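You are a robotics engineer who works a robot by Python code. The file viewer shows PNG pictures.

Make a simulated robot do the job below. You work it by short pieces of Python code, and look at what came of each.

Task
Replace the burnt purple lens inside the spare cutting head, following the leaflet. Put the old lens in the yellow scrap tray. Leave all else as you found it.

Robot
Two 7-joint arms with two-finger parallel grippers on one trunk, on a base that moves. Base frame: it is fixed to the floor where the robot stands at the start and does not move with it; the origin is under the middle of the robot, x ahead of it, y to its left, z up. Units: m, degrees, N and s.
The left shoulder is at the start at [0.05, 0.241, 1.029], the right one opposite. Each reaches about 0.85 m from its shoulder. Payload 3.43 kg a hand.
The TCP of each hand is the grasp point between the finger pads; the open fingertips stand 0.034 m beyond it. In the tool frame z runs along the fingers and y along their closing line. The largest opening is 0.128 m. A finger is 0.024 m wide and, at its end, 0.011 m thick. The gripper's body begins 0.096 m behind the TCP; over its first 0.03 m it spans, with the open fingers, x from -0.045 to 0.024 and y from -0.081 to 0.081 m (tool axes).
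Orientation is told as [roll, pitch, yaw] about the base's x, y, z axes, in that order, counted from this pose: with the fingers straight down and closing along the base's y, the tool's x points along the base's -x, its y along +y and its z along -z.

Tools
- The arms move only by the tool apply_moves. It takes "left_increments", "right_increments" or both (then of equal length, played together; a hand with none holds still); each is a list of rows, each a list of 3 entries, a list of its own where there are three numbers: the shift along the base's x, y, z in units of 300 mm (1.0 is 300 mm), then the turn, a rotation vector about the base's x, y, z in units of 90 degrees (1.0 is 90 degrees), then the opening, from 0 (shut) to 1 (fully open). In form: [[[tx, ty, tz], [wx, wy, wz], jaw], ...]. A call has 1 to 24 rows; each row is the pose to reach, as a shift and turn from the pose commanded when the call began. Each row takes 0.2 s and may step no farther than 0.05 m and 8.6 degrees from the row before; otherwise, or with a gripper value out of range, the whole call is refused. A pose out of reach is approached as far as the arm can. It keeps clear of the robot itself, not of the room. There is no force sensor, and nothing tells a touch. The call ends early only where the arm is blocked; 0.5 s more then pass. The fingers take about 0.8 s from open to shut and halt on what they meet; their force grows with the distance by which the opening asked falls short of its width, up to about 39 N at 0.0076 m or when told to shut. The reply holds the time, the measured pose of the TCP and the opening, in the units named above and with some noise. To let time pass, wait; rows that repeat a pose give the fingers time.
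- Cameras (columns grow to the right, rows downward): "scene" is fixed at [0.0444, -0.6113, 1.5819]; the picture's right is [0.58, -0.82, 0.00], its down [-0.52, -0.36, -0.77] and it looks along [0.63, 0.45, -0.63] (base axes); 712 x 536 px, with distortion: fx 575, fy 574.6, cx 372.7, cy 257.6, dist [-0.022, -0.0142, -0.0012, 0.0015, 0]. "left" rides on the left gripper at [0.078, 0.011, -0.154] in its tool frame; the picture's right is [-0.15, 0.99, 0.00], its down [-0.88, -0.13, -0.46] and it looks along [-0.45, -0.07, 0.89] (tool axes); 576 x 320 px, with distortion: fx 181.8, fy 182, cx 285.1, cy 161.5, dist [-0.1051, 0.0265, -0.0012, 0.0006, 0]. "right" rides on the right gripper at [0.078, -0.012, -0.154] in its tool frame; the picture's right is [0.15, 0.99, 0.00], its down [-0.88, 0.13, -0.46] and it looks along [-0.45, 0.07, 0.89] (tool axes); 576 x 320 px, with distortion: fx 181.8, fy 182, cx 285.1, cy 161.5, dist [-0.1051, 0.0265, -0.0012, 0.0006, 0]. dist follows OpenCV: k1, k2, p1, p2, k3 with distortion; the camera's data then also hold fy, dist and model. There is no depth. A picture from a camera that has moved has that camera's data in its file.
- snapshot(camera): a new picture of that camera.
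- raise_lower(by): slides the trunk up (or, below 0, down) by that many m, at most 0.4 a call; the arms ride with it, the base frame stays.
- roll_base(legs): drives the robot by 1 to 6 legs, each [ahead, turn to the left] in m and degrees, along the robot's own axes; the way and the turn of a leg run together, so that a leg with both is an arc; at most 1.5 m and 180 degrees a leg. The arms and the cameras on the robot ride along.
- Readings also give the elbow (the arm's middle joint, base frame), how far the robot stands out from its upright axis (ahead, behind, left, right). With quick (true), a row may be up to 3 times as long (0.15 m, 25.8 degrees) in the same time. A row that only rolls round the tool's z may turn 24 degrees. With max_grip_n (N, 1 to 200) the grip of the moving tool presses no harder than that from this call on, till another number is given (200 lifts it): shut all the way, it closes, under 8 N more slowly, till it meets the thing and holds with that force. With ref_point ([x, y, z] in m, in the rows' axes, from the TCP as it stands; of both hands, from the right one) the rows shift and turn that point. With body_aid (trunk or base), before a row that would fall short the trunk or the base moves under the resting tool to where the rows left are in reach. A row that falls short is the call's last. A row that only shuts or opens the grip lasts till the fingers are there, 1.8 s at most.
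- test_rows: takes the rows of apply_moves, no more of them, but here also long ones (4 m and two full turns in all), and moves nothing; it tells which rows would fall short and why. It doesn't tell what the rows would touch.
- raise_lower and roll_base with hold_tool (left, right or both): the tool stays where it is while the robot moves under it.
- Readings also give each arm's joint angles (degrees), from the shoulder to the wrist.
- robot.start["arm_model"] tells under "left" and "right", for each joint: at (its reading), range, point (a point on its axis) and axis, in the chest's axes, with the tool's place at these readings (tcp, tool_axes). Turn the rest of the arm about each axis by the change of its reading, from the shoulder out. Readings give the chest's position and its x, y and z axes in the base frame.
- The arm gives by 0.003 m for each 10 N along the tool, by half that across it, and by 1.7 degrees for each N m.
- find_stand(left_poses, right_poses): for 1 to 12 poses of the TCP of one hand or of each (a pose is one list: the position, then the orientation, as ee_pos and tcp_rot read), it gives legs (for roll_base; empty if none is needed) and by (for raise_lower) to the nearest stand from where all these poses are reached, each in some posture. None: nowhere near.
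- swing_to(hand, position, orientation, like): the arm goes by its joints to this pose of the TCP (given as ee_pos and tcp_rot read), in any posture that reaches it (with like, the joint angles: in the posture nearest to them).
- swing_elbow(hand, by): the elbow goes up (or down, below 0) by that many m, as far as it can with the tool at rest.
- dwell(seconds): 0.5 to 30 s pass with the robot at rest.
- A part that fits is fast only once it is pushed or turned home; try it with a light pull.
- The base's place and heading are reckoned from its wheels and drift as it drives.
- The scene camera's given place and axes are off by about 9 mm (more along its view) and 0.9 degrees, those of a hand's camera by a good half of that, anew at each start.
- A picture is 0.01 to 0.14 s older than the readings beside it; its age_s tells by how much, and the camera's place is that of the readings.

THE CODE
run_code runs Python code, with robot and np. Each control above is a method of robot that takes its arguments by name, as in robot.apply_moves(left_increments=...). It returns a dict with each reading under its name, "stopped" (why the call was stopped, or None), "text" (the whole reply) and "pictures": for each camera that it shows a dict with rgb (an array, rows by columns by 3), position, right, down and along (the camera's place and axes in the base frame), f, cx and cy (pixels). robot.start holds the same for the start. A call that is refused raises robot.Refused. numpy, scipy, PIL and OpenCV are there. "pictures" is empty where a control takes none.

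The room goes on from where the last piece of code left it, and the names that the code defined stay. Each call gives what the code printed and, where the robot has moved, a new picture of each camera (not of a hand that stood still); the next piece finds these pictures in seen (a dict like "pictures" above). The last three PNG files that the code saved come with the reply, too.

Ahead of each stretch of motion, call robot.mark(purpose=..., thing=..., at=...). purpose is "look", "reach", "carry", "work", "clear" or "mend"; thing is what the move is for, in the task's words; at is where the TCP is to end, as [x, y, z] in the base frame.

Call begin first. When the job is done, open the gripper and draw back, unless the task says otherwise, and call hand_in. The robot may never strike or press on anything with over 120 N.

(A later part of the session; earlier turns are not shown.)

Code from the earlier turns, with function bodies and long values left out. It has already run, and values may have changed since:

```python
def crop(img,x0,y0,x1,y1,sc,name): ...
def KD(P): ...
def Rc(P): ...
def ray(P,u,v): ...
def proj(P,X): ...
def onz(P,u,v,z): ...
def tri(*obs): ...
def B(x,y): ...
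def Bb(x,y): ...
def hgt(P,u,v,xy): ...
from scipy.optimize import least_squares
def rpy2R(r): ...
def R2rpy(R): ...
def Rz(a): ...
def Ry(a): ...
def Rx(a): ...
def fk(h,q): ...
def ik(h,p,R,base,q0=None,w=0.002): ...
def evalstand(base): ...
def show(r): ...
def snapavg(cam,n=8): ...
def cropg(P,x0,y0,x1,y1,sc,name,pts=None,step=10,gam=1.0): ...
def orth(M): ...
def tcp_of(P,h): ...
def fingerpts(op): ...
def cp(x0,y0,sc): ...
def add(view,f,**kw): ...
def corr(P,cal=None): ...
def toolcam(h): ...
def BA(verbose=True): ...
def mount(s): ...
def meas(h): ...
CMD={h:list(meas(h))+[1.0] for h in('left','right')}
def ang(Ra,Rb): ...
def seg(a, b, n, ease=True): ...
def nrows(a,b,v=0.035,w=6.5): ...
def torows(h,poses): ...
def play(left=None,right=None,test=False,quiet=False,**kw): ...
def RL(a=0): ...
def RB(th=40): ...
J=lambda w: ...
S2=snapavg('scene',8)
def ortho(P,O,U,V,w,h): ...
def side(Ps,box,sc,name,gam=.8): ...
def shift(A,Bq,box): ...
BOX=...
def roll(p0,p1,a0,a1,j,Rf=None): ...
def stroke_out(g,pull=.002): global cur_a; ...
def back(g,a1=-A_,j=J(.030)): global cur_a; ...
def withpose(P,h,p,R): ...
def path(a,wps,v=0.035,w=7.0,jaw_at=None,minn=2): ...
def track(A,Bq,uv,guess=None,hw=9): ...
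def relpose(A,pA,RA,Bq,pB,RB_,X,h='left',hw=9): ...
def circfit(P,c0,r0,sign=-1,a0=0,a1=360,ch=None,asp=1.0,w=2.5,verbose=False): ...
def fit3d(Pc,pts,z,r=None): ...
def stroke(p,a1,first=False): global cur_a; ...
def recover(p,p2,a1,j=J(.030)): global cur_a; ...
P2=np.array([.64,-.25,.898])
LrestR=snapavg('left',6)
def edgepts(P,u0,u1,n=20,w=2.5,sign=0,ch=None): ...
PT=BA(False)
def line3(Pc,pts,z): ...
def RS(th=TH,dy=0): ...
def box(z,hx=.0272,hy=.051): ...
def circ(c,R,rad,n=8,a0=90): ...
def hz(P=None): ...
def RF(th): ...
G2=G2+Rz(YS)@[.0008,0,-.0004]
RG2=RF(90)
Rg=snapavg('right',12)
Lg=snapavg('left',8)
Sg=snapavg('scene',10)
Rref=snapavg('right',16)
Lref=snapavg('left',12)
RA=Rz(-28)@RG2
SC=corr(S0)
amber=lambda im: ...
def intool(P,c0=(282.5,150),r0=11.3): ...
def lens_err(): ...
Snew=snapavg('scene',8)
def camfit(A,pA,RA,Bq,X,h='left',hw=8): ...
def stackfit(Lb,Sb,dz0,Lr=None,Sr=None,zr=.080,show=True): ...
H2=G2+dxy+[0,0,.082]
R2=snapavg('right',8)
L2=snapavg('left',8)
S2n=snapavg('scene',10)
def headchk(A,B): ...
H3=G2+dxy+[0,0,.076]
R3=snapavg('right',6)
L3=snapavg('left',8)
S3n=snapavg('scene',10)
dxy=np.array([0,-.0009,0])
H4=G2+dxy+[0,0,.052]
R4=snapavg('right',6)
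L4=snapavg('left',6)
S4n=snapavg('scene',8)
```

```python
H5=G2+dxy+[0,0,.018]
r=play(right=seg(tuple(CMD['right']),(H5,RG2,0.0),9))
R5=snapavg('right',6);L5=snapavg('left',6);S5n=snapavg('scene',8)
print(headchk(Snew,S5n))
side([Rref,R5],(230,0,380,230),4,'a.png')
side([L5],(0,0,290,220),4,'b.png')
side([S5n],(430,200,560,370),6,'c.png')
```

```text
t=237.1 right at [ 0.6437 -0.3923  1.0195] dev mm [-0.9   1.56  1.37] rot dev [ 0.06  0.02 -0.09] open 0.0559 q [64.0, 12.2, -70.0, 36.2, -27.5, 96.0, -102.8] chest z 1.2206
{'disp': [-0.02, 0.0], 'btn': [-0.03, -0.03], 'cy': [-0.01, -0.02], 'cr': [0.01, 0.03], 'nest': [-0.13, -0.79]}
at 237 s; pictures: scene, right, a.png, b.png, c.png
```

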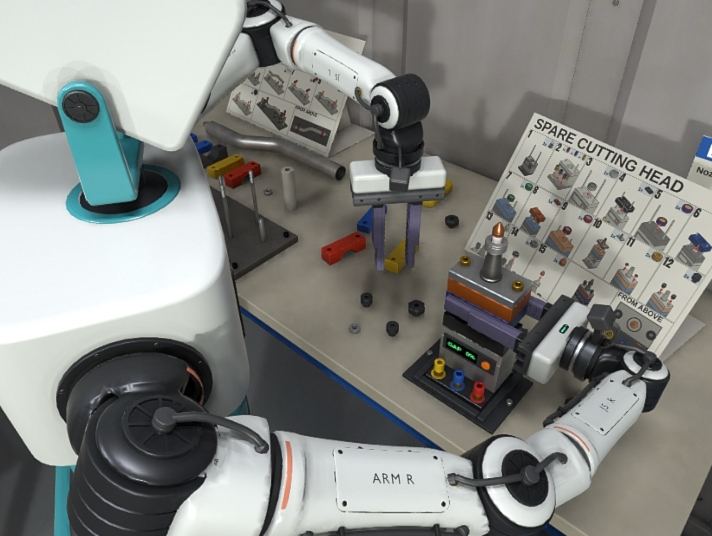

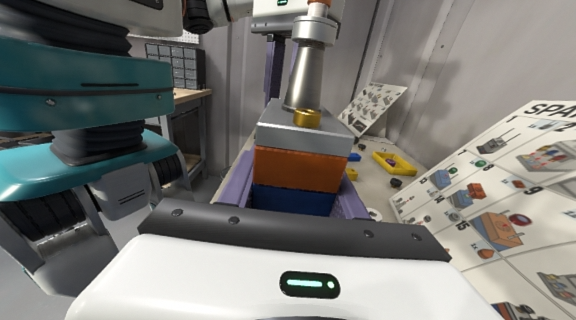

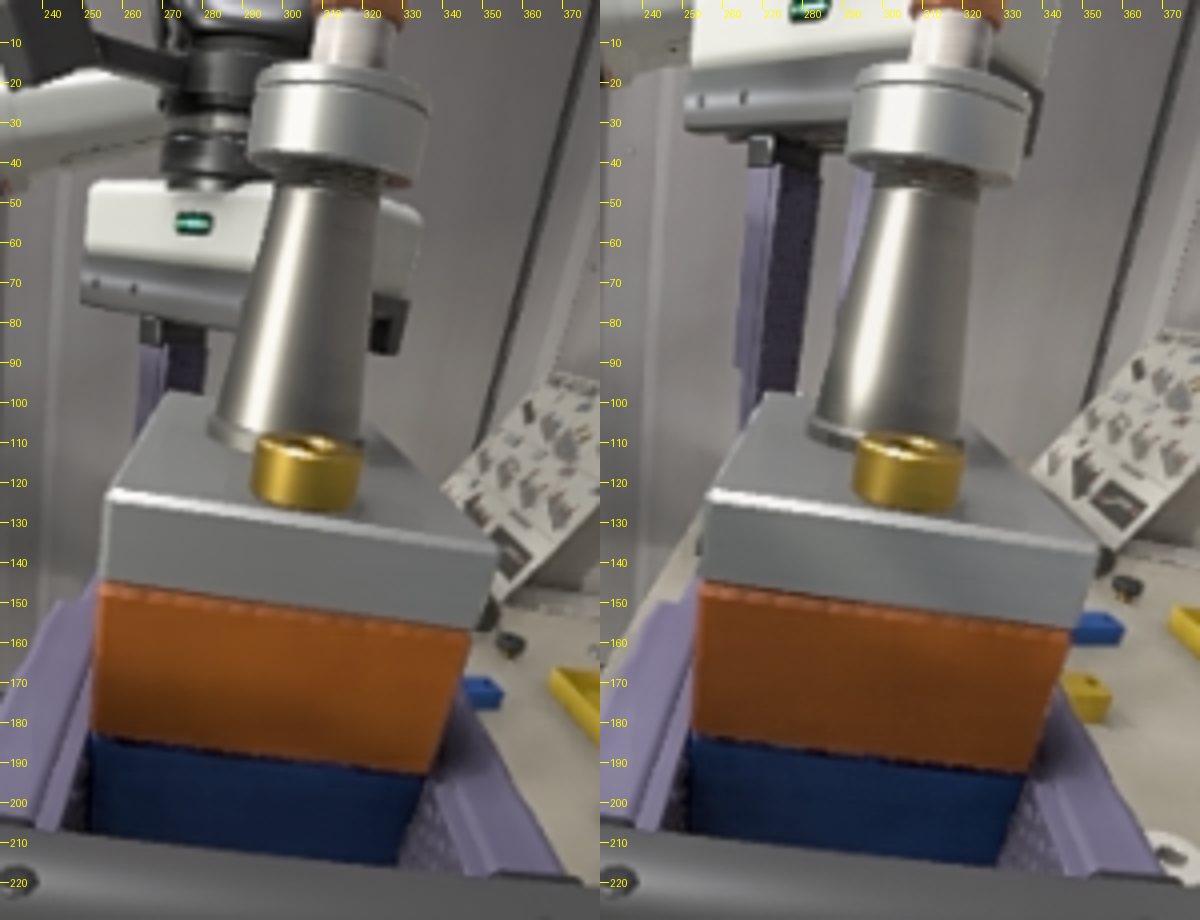

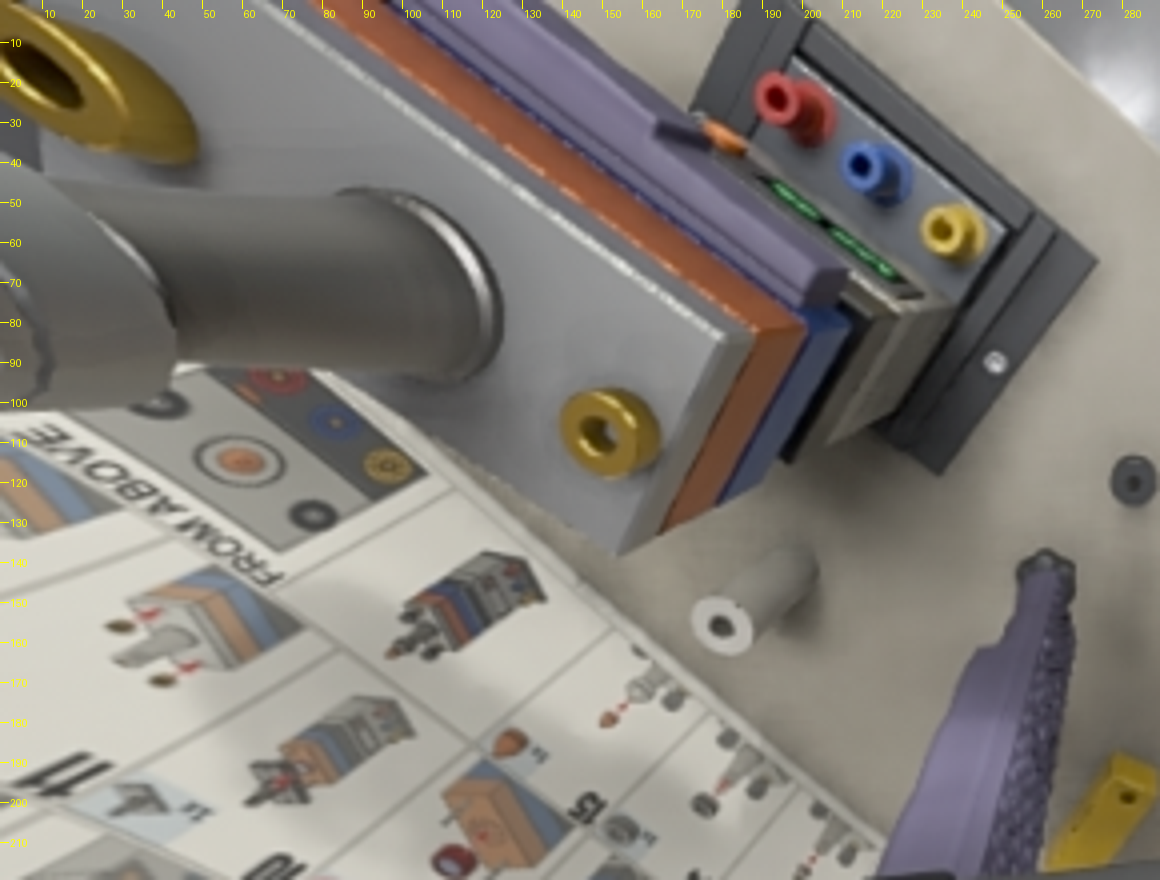

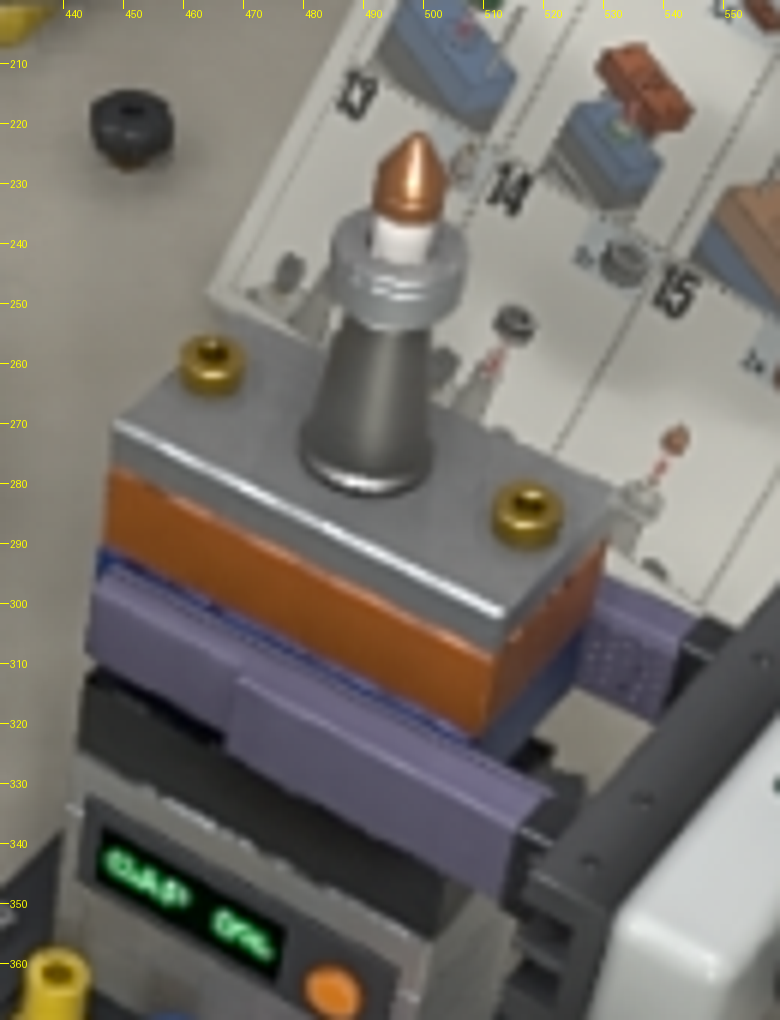

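```python
H6=G2+dxy+[0,0,.004]
r=play(right=seg(tuple(CMD['right']),(H6,RG2,0.0),5))
R6=snapavg('right',6);L6=snapavg('left',6);S6n=snapavg('scene',8)
print(headchk(Snew,S6n))
side([Rg,R6],(230,0,380,230),4,'a.png')
side([L6],(0,0,290,220),4,'b.png')
side([Sg,S6n],(430,200,560,370),6,'c.png')
for nm,b in dict(noz=(488,230,502,248),corner=(503,302,518,320),fing=(460,316,476,335)).items(): print(nm,shift(Sg,S6n,b))
print(proj(SC,[0.61,-0.454,1.054])-proj(SC,[0.61,-0.454,1.05]))
```

```text
t=238.9 right at [ 0.643  -0.3943  1.004 ] dev mm [-1.64 -0.44 -0.13] rot dev [ 0.02  0.02 -0.  ] open 0.0559 q [63.5, 10.5, -70.3, 32.2, -28.2, 97.8, -105.0] chest z 1.2206
{'disp': [-0.03, 0.02], 'btn': [-0.01, 0.01], 'cy': [-0.01, -0.01], 'cr': [0.02, 0.01], 'nest': [-0.14, -0.44]}
noz (array([-0.19, -1.96]), 0.905)
corner (array([ 0.17, -2.06]), 0.981)
fing (array([ 0.54, -1.59]), 0.992)
[[ 0.4692 -2.152 ]]
at 239 s; pictures: scene, right, a.png, b.png, c.png
```

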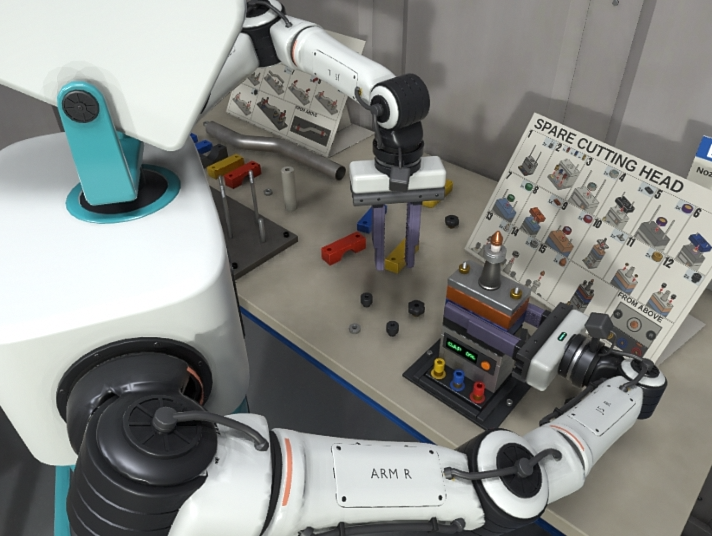

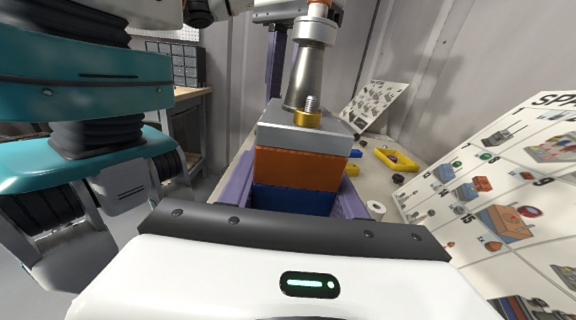

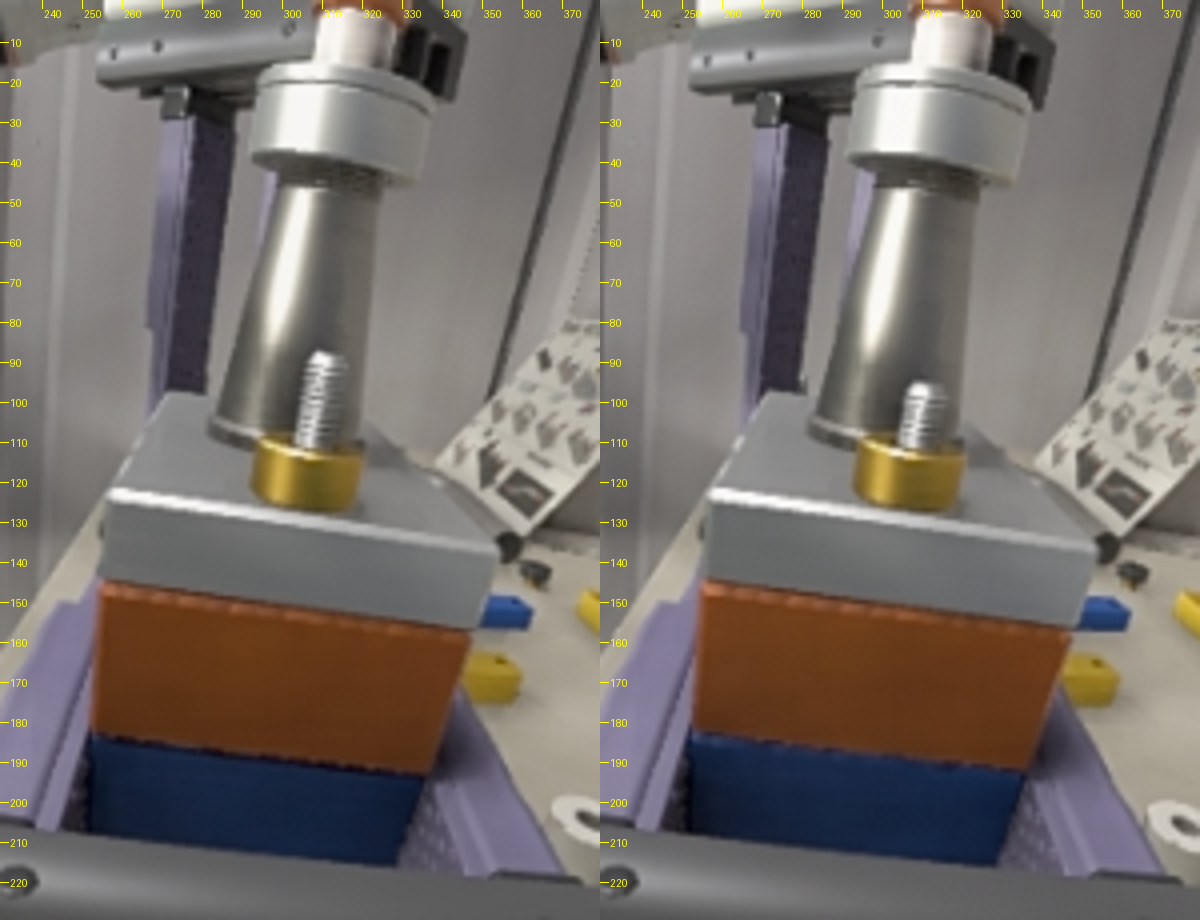

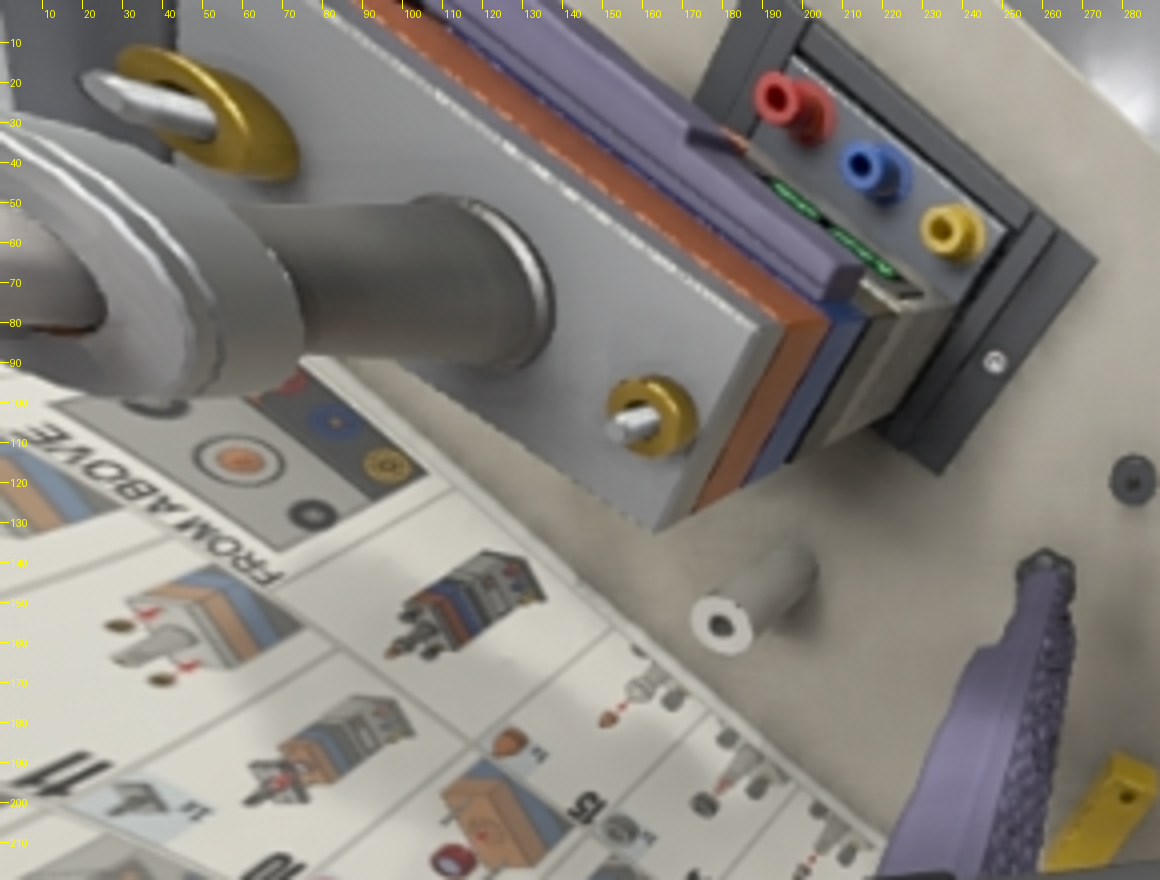

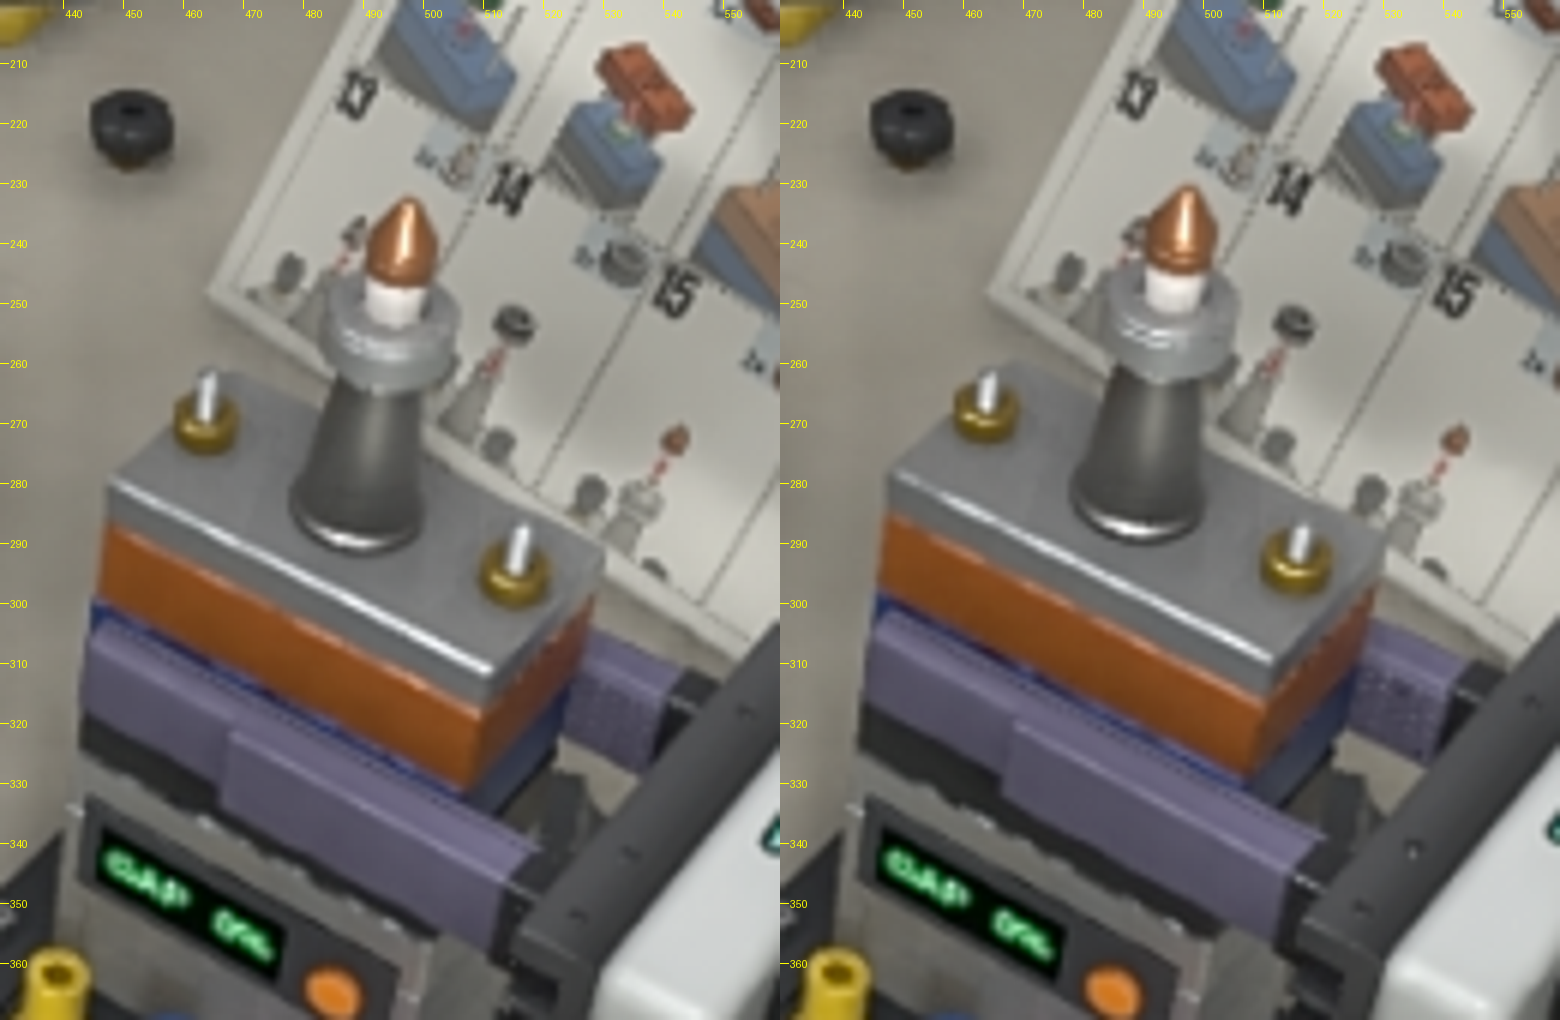

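```python
H7=G2+dxy+[0,0,-.0008]
r=play(right=seg(tuple(CMD['right']),(H7,RG2,0.0),2))
R7=snapavg('right',6);L7=snapavg('left',6);S7n=snapavg('scene',8)
print(headchk(Snew,S7n))
side([Rg,R7],(230,0,380,230),4,'a.png')
side([Lg,L7],(120,40,250,150),6,'b.png')
for nm,b in dict(noz=(488,230,502,248),corner=(503,302,518,320),fing=(460,316,476,335),cl=(444,274,456,292)).items(): print(nm,shift(Sg,S7n,b))
```

```text
t=239.8 right at [ 0.6443 -0.3932  1.0013] dev mm [-0.35  0.64  2.03] rot dev [0.14 0.14 0.02] open 0.0559 q [63.5, 9.3, -70.3, 29.7, -28.3, 99.0, -105.8] chest z 1.2206
{'disp': [0.02, 0.01], 'btn': [-0.02, 0.06], 'cy': [-0.03, -0.01], 'cr': [0.0, -0.01], 'nest': [7.6, -8.47]}
noz (array([-0.02, -0.  ]), 0.999)
corner (array([ 0.2, -0.2]), 0.99)
fing (array([0.61, 0.18]), 0.995)
cl (array([0.04, 0.01]), 0.988)
at 240 s; pictures: scene, right, a.png, b.png
```

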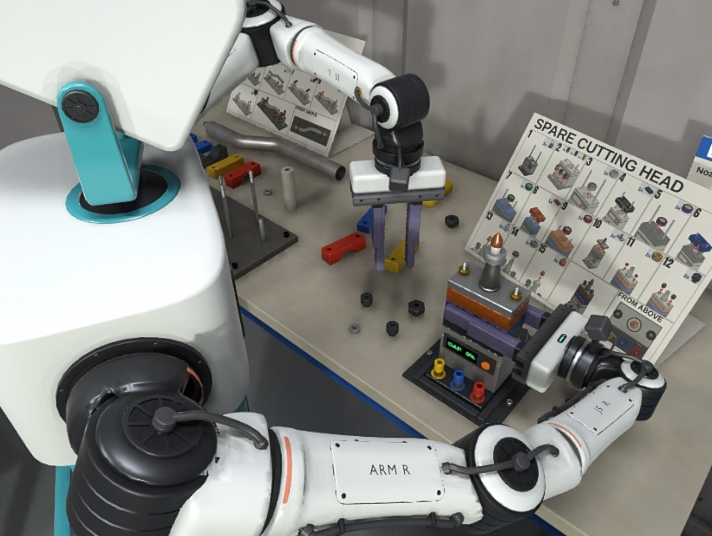

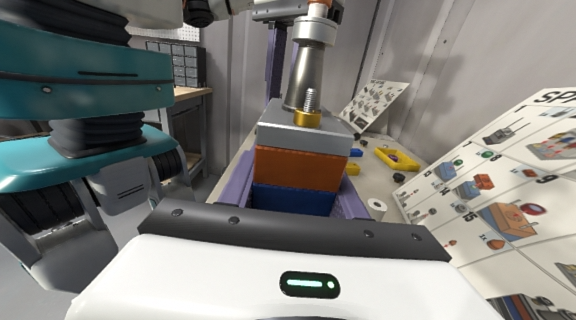

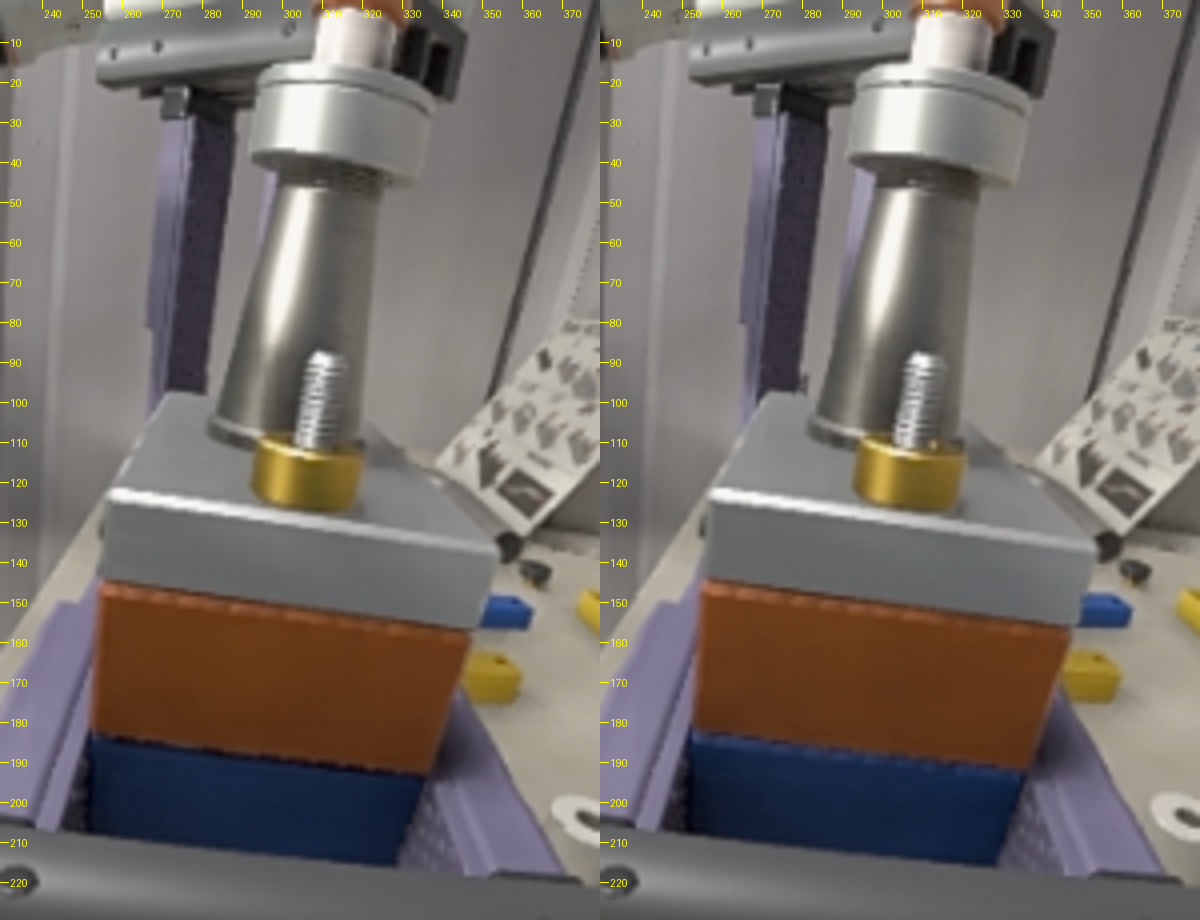

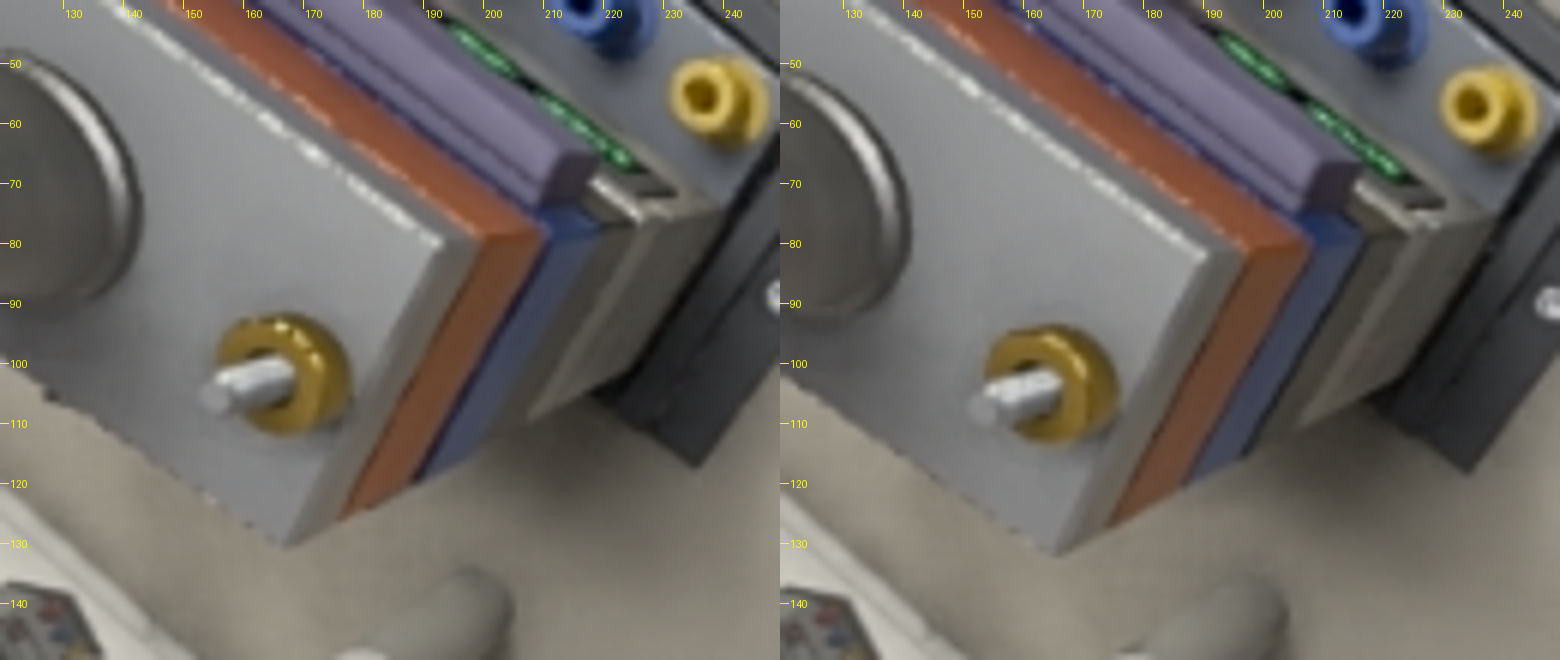

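```python
WR=np.array([0.58,-0.535,1.03])
robot.mark(purpose='clear',thing='upper stack of the cutting head',at=[float(x) for x in WR])
zt=RG2[:,2]
pc=G2+[0,-.0002,-.0002]
rows=[(pc,RG2,0.0),(pc,RG2,0.0),(pc,RG2,J(.078))]
back=path(rows[-1],[(pc-.055*zt+[0,0,.001],RG2),(pc-.112*zt+[0,0,.004],RG2),(WR,RA)],v=.03,w=6)
for x in back: print(np.round(x[0],4),round(ang(x[1],RG2),1))
r=play(right=rows+back,test=True)
```

```text
[ 0.6432 -0.4101  1.    ] 0.0
[ 0.6413 -0.4325  1.0005] 0.0
[ 0.6391 -0.46    1.0012] 0.0
[ 0.637  -0.4932  1.0027] 0.0
[ 0.633  -0.51    1.0051] 2.8
[ 0.6253 -0.5201  1.009 ] 8.9
[ 0.6146 -0.5276  1.0141] 14.8
[ 0.6022 -0.5323  1.0198] 20.1
[ 0.5901 -0.5345  1.0254] 24.6
[ 0.58  -0.535  1.03 ] 28.0
right hand would fall short: row 5, 6, 7, 8, 9 (row 5: the arm is stretched; short by 0.009 m and 0.0 degrees; another posture of the arm reaches the last pose; with body_aid the robot looks for a place from which the rows are in reach)
at 240 s; pictures: scene
```

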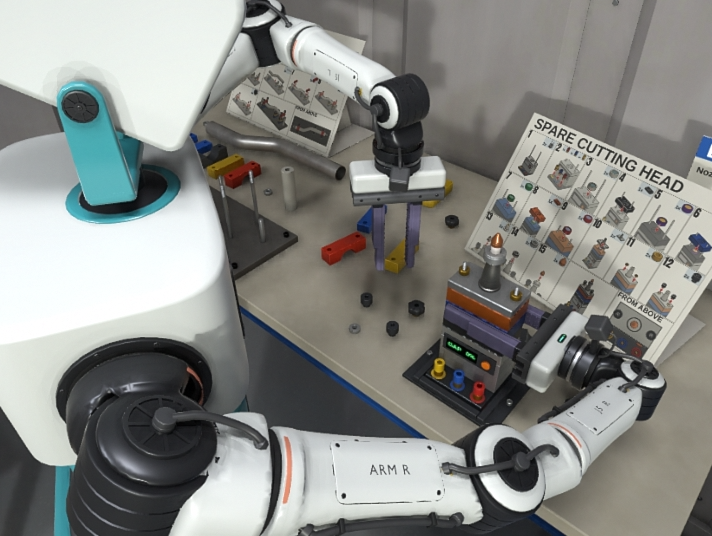

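```python
WR=np.array([0.575,-0.55,1.08])
back=path(rows[-1],[(pc-.022*zt+[0,0,.04],RG2),(pc-.07*zt+[0,0,.076],Rz(-3)@RG2),((0.62,-0.512,1.082),Rz(-14)@RG2),(WR,RA)],v=.03,w=6)
for x in back:
    p,Rm,_=x
    tips=[p+.034*Rm[:,2]+s*.039*Rm[:,1] for s in(-1,1)]
    print(np.round(p,4),round(ang(Rm,RG2),1),np.round(tips[0],3),np.round(tips[1],3))
r=play(right=rows+back,test=True)
```

```text
[ 0.644  -0.4002  1.0168] 0.0 [ 0.608 -0.363  1.017] [ 0.686 -0.37   1.017]
[ 0.643  -0.4125  1.0367] 0.0 [ 0.607 -0.375  1.037] [ 0.685 -0.382  1.037]
[ 0.6416 -0.4318  1.0574] 1.2 [ 0.606 -0.394  1.057] [ 0.684 -0.402  1.058]
[ 0.6394 -0.4578  1.0744] 2.7 [ 0.605 -0.419  1.074] [ 0.682 -0.429  1.075]
[ 0.6324 -0.4865  1.0799] 8.1 [ 0.602 -0.445  1.08 ] [ 0.678 -0.462  1.08 ]
[ 0.6196 -0.5126  1.082 ] 14.2 [ 0.594 -0.468  1.082] [ 0.668 -0.493  1.082]
[ 0.6047 -0.5303  1.0819] 19.7 [ 0.583 -0.483  1.082] [ 0.654 -0.516  1.082]
[ 0.5887 -0.5428  1.0812] 24.5 [ 0.571 -0.494  1.081] [ 0.639 -0.532  1.081]
[ 0.575 -0.55   1.08 ] 28.0 [ 0.561 -0.5    1.08 ] [ 0.626 -0.543  1.08 ]
every row is in reach
at 240 s; pictures: scene
```

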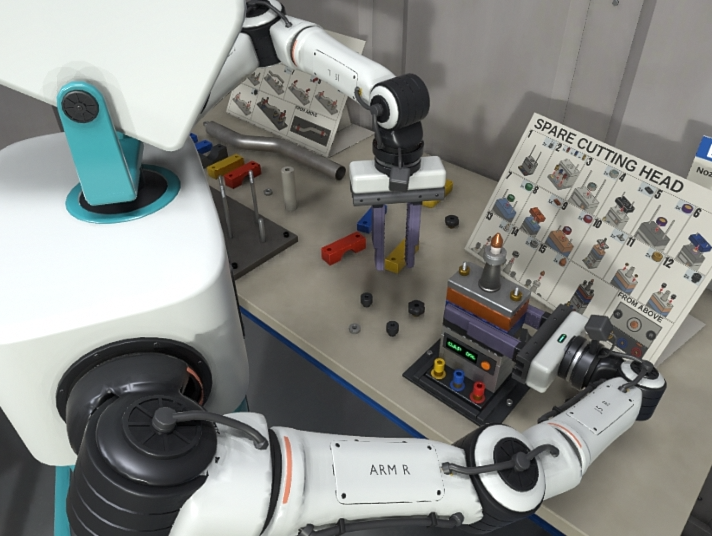

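```python
robot.mark(purpose='clear',thing='upper stack of the cutting head',at=[float(x) for x in WR])
r=play(right=[rows[0],rows[2]]+back)
R8=snapavg('right',8);L8n=snapavg('left',8);S8n=snapavg('scene',10)
print(headchk(Snew,S8n))
for nm,b in dict(noz=(488,230,502,248),corner=(503,302,518,320),cl=(444,274,456,292)).items(): print(nm,shift(Sg,S8n,b),shift(S2,S8n,b))
side([S2,S8n],(425,220,545,380),6,'a.png')
side([R8],(170,20,390,240),5,'b.png')
```

```text
t=243.0 right at [ 0.5751 -0.5492  1.0839] dev mm [0.06 0.8  3.94] rot dev [-0.06  0.09  0.22] open 0.078 q [58.2, 50.0, -63.0, 72.2, -18.1, 72.7, -95.0] chest z 1.2189
{'disp': [0.02, -0.06], 'btn': [0.02, -0.01], 'cy': [-0.0, -0.03], 'cr': [0.02, -0.01], 'nest': [0.03, -0.01]}
noz (array([0.12, 0.02]), 0.996) (array([0.4 , 0.16]), 0.938)
corner (array([ 0.31, -0.12]), 0.974) (array([ 0.61, -0.31]), 0.931)
cl (array([0.21, 0.12]), 0.981) (array([211.18, 123.8 ]), 0.349)
at 243 s; pictures: scene, right, a.png, b.png
```

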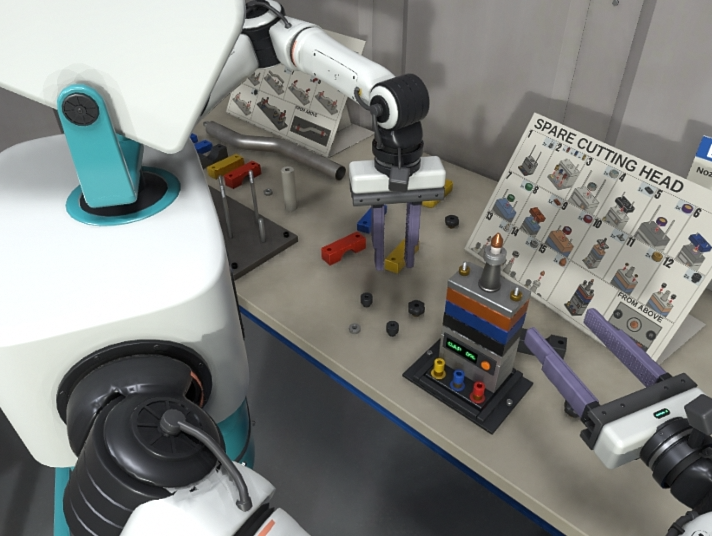

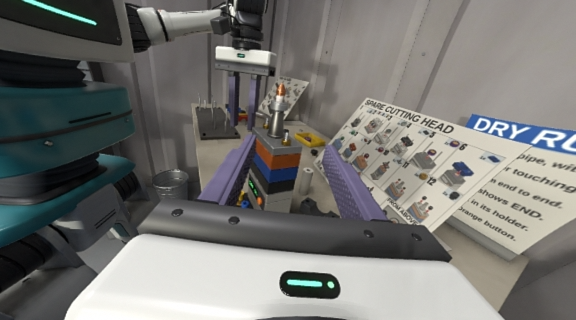

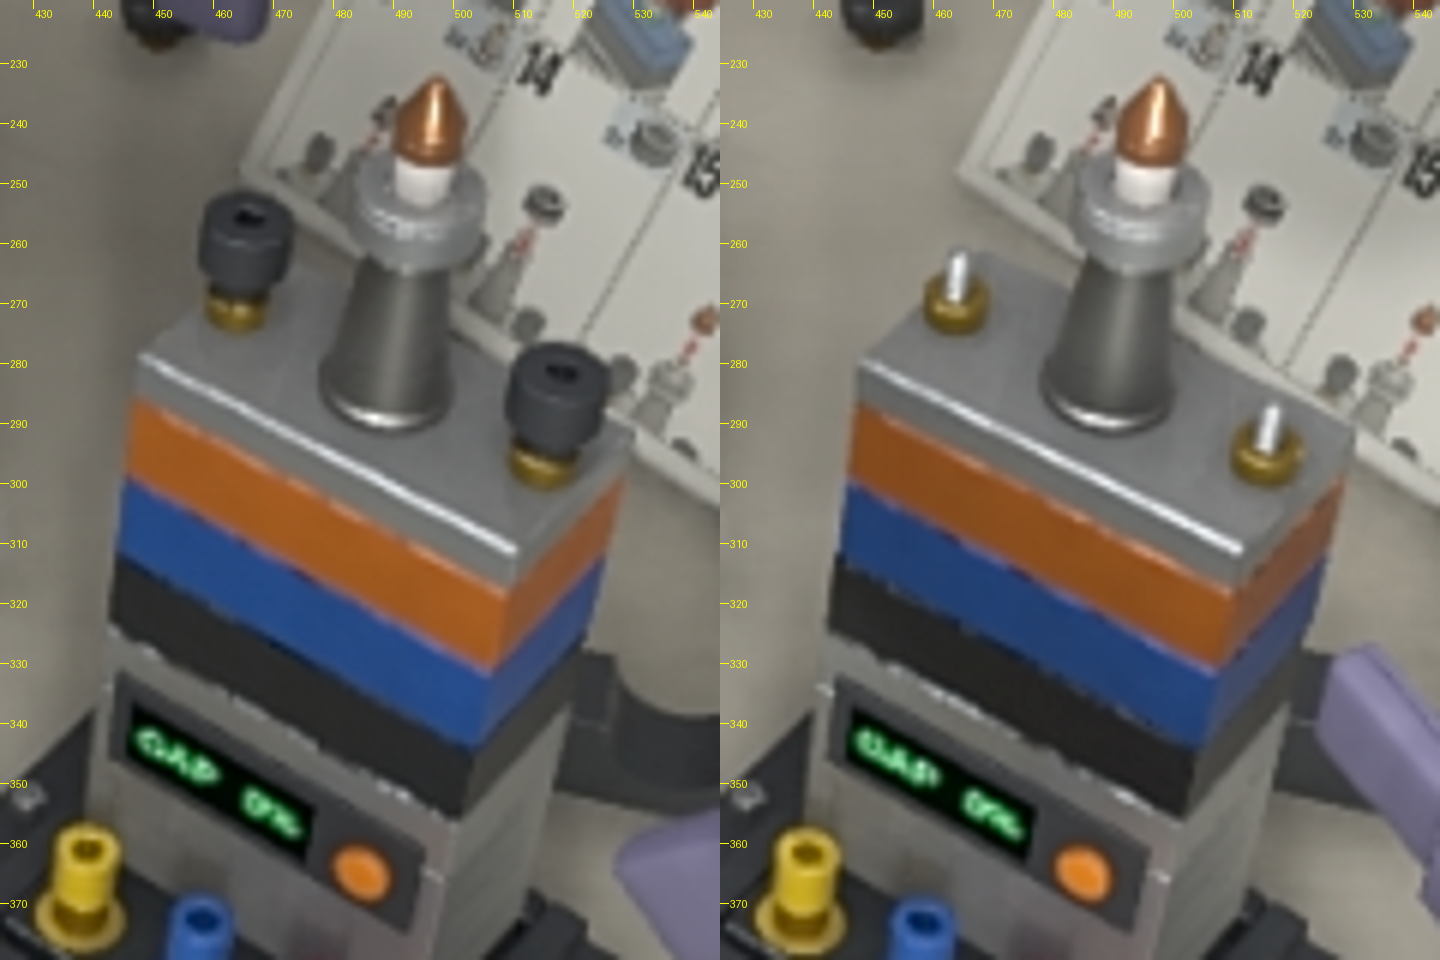

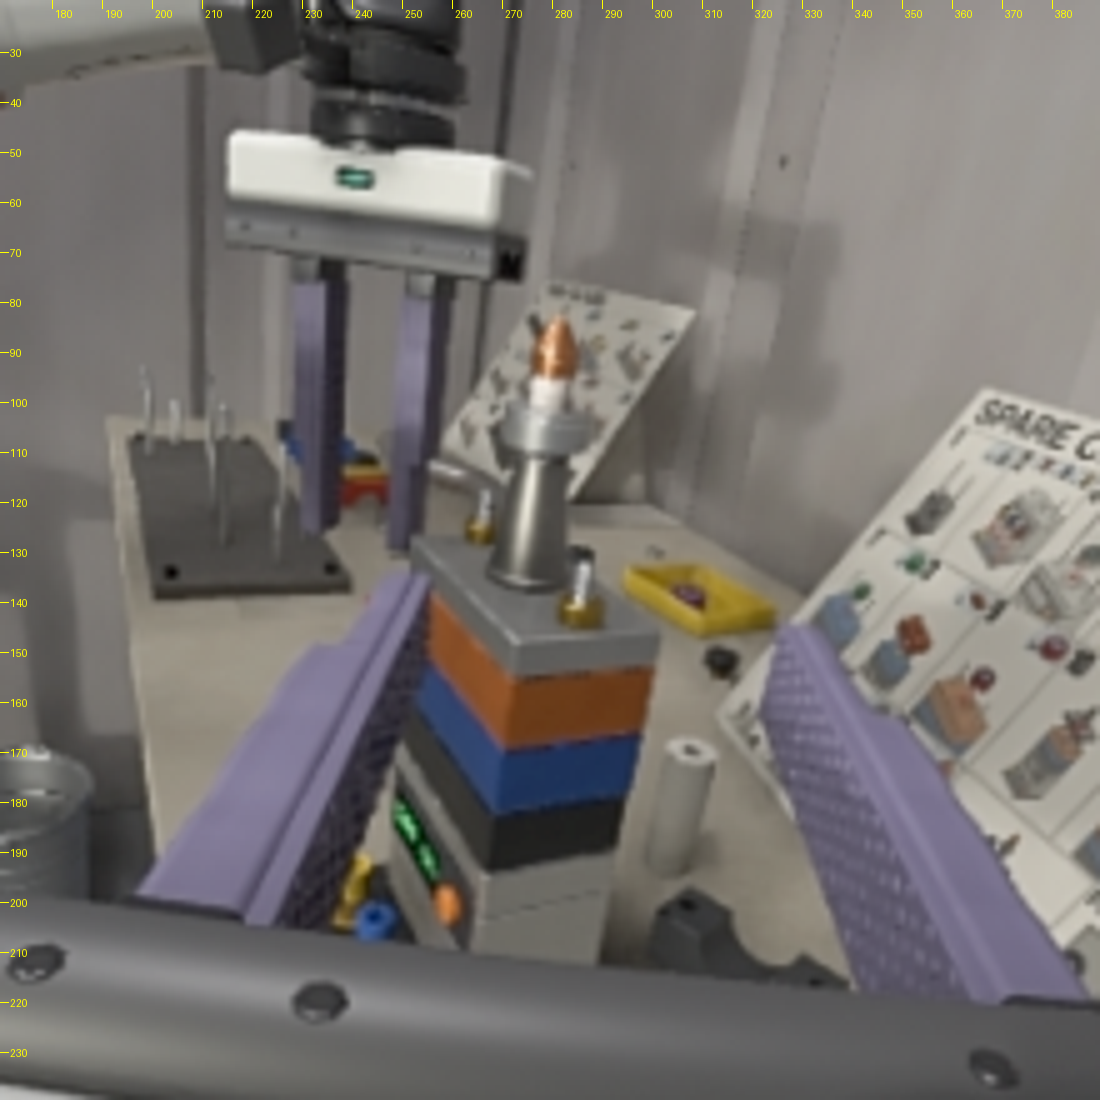

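```python
robot.mark(purpose='reach',thing='black knob for the right rod',at=[0.64,-0.25,0.899])
r=play(left=path(tuple(CMD['left']),[((0.641,-0.2505,0.926),RL(-42))],v=.035))
Lk=snapavg('left',8)
side([LrestR,Lk],(245,115,325,195),10,'a.png')
```

```text
t=244.9 left at [ 0.6386 -0.2488  0.9275] dev mm [-2.38  1.73  1.51] rot dev [ 0.17 -0.06 -0.03] open 0.0355 q [98.1, 34.9, -109.3, 111.0, -89.0, 74.1, -29.1] chest z 1.2182
at 245 s; pictures: scene, left, a.png
```

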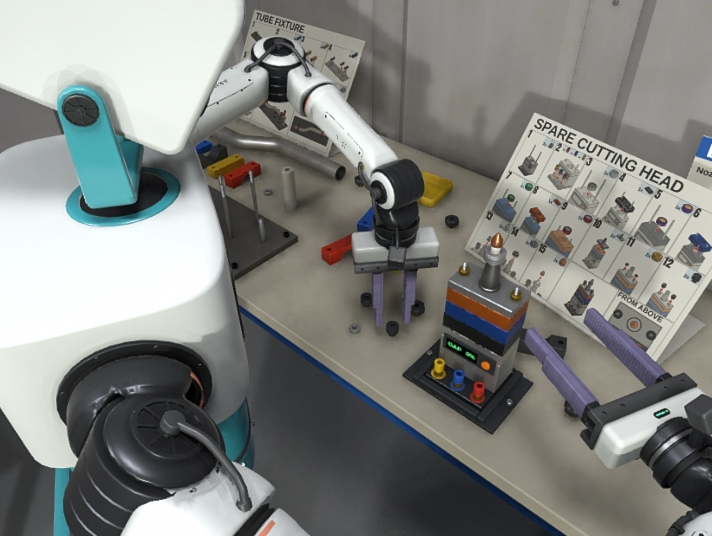

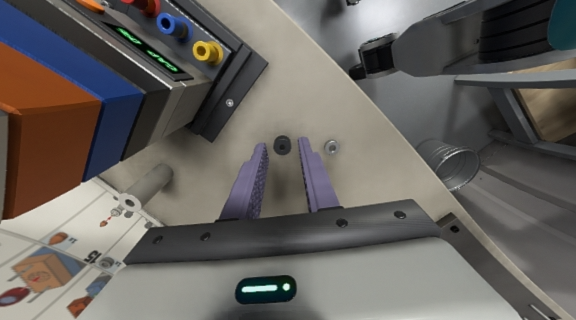

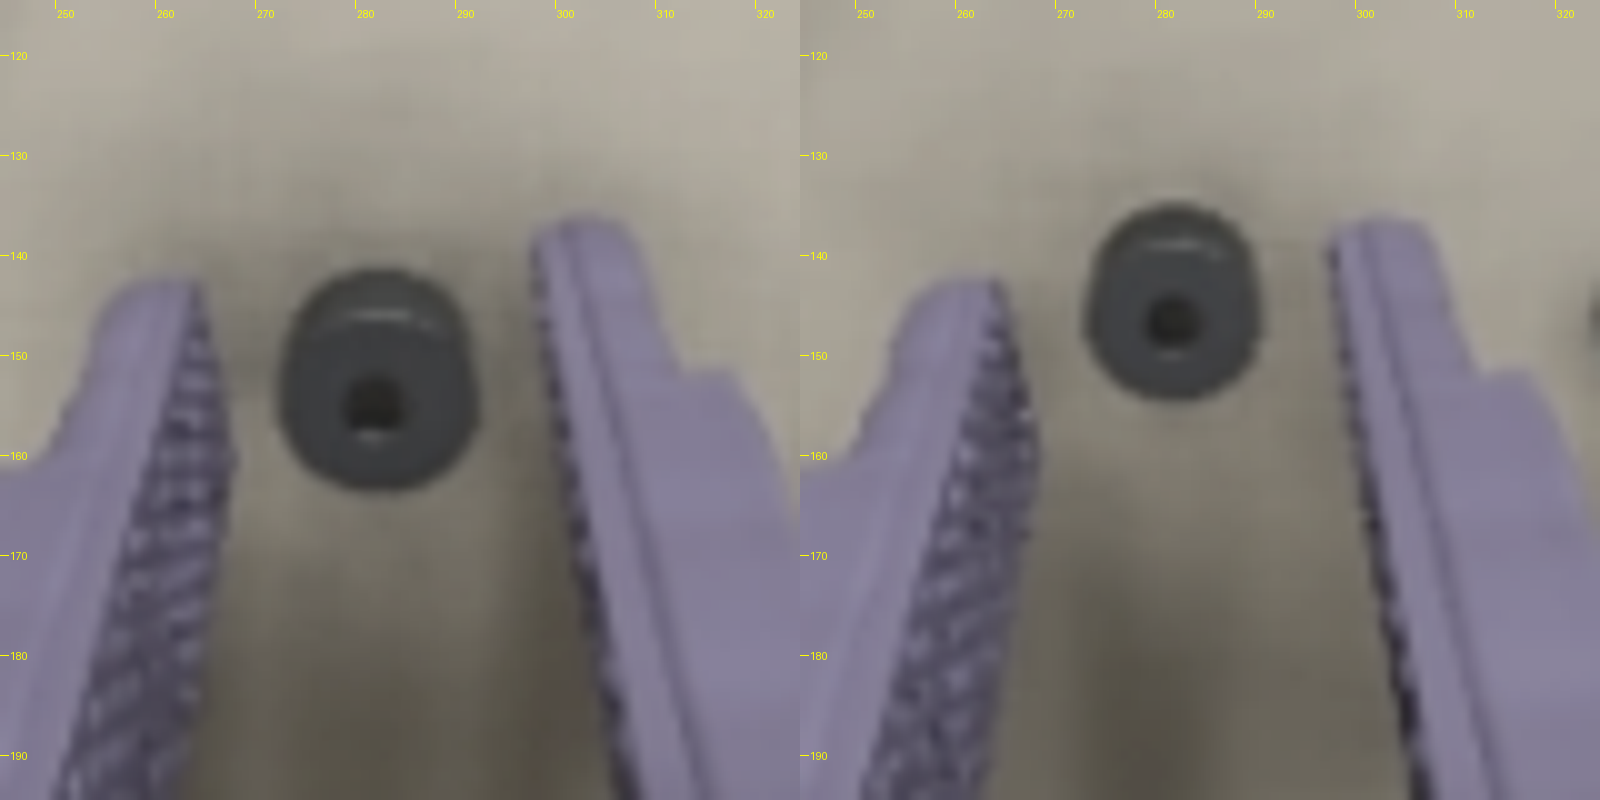

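```python
def hole(P,c0,r0=2.8):
    c=np.array(c0,float)
    for _ in range(3):
        e=circfit(P,c,r0,-1,w=1.6)
        s=least_squares(lambda z:np.hypot(*(e-z[:2]).T)-z[2],[*c,r0],loss='soft_l1',f_scale=.2);c=s.x[:2]
    return c,s.x[2]
def intool(P,uv,depth):
    """tool-frame xy (mm) of pixel uv at given depth beyond the TCP"""
    Q=corr(withpose(P,'left',np.zeros(3),np.eye(3)));return onz(Q,uv[0],uv[1],depth)[:2]*1000
c0,_=hole(LrestR,(282,155));c1,_=hole(Lk,(281.5,146.5),2.5)
print(c0,c1)
print('ref',intool(LrestR,(282.5,154.4),.019),'rest',intool(LrestR,c0,.018),'now',intool(Lk,c1,.046),intool(Lk,c1,.047))
print(relpose(LrestR,P2,RL(-42),Lk,CMD['left'][0],RL(-42),[PT[k] for k in ('washer','boltL','bFL','cy','cb','tube')]+[np.array([.64,-.25,.88])],'left'))
print(np.round(RL(-42),3))
```

```text
[281.8688 154.9298] [281.8666 146.7548]
ref [-0.4238  0.1097] rest [-0.4806 -0.5708] now [-2.6093 -1.2731] [-3.0173 -1.3501]
(array([-3.99, -0.49,  2.06]), array([ 0.02,  0.11, -0.22]), 4, 0.11)
[[-0.736 -0.677  0.   ]
 [-0.677  0.736  0.   ]
 [ 0.     0.    -1.   ]]
at 245 s; pictures: none, as the robot has not moved
```

```python
pk=CMD['left'][0]+[.003,.0009,0];pk[2]=.8975
robot.mark(purpose='reach',thing='black knob for the right rod',at=[float(x) for x in pk])
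rows=path(tuple(CMD['left']),[(pk+[0,0,.014],RL(-42)),(pk,RL(-42))],v=.012)
r=play(left=rows,max_grip_n=200)
Lk2=snapavg('left',8)
c1,_=hole(Lk2,(282,154.5));print(c1,intool(Lk2,c1,.019))
side([LrestR,Lk2],(245,115,325,195),10,'a.png')
```

```text
t=245.9 left at [ 0.6429 -0.2489  0.8982] dev mm [-1.09  0.73  0.68] rot dev [ 0.16 -0.03 -0.01] open 0.0355 q [95.0, 34.2, -111.8, 109.0, -92.3, 70.9, -29.6] chest z 1.2197
[282.8863 153.0607] [1.0702 0.7592]
at 246 s; pictures: scene, left, a.png
```

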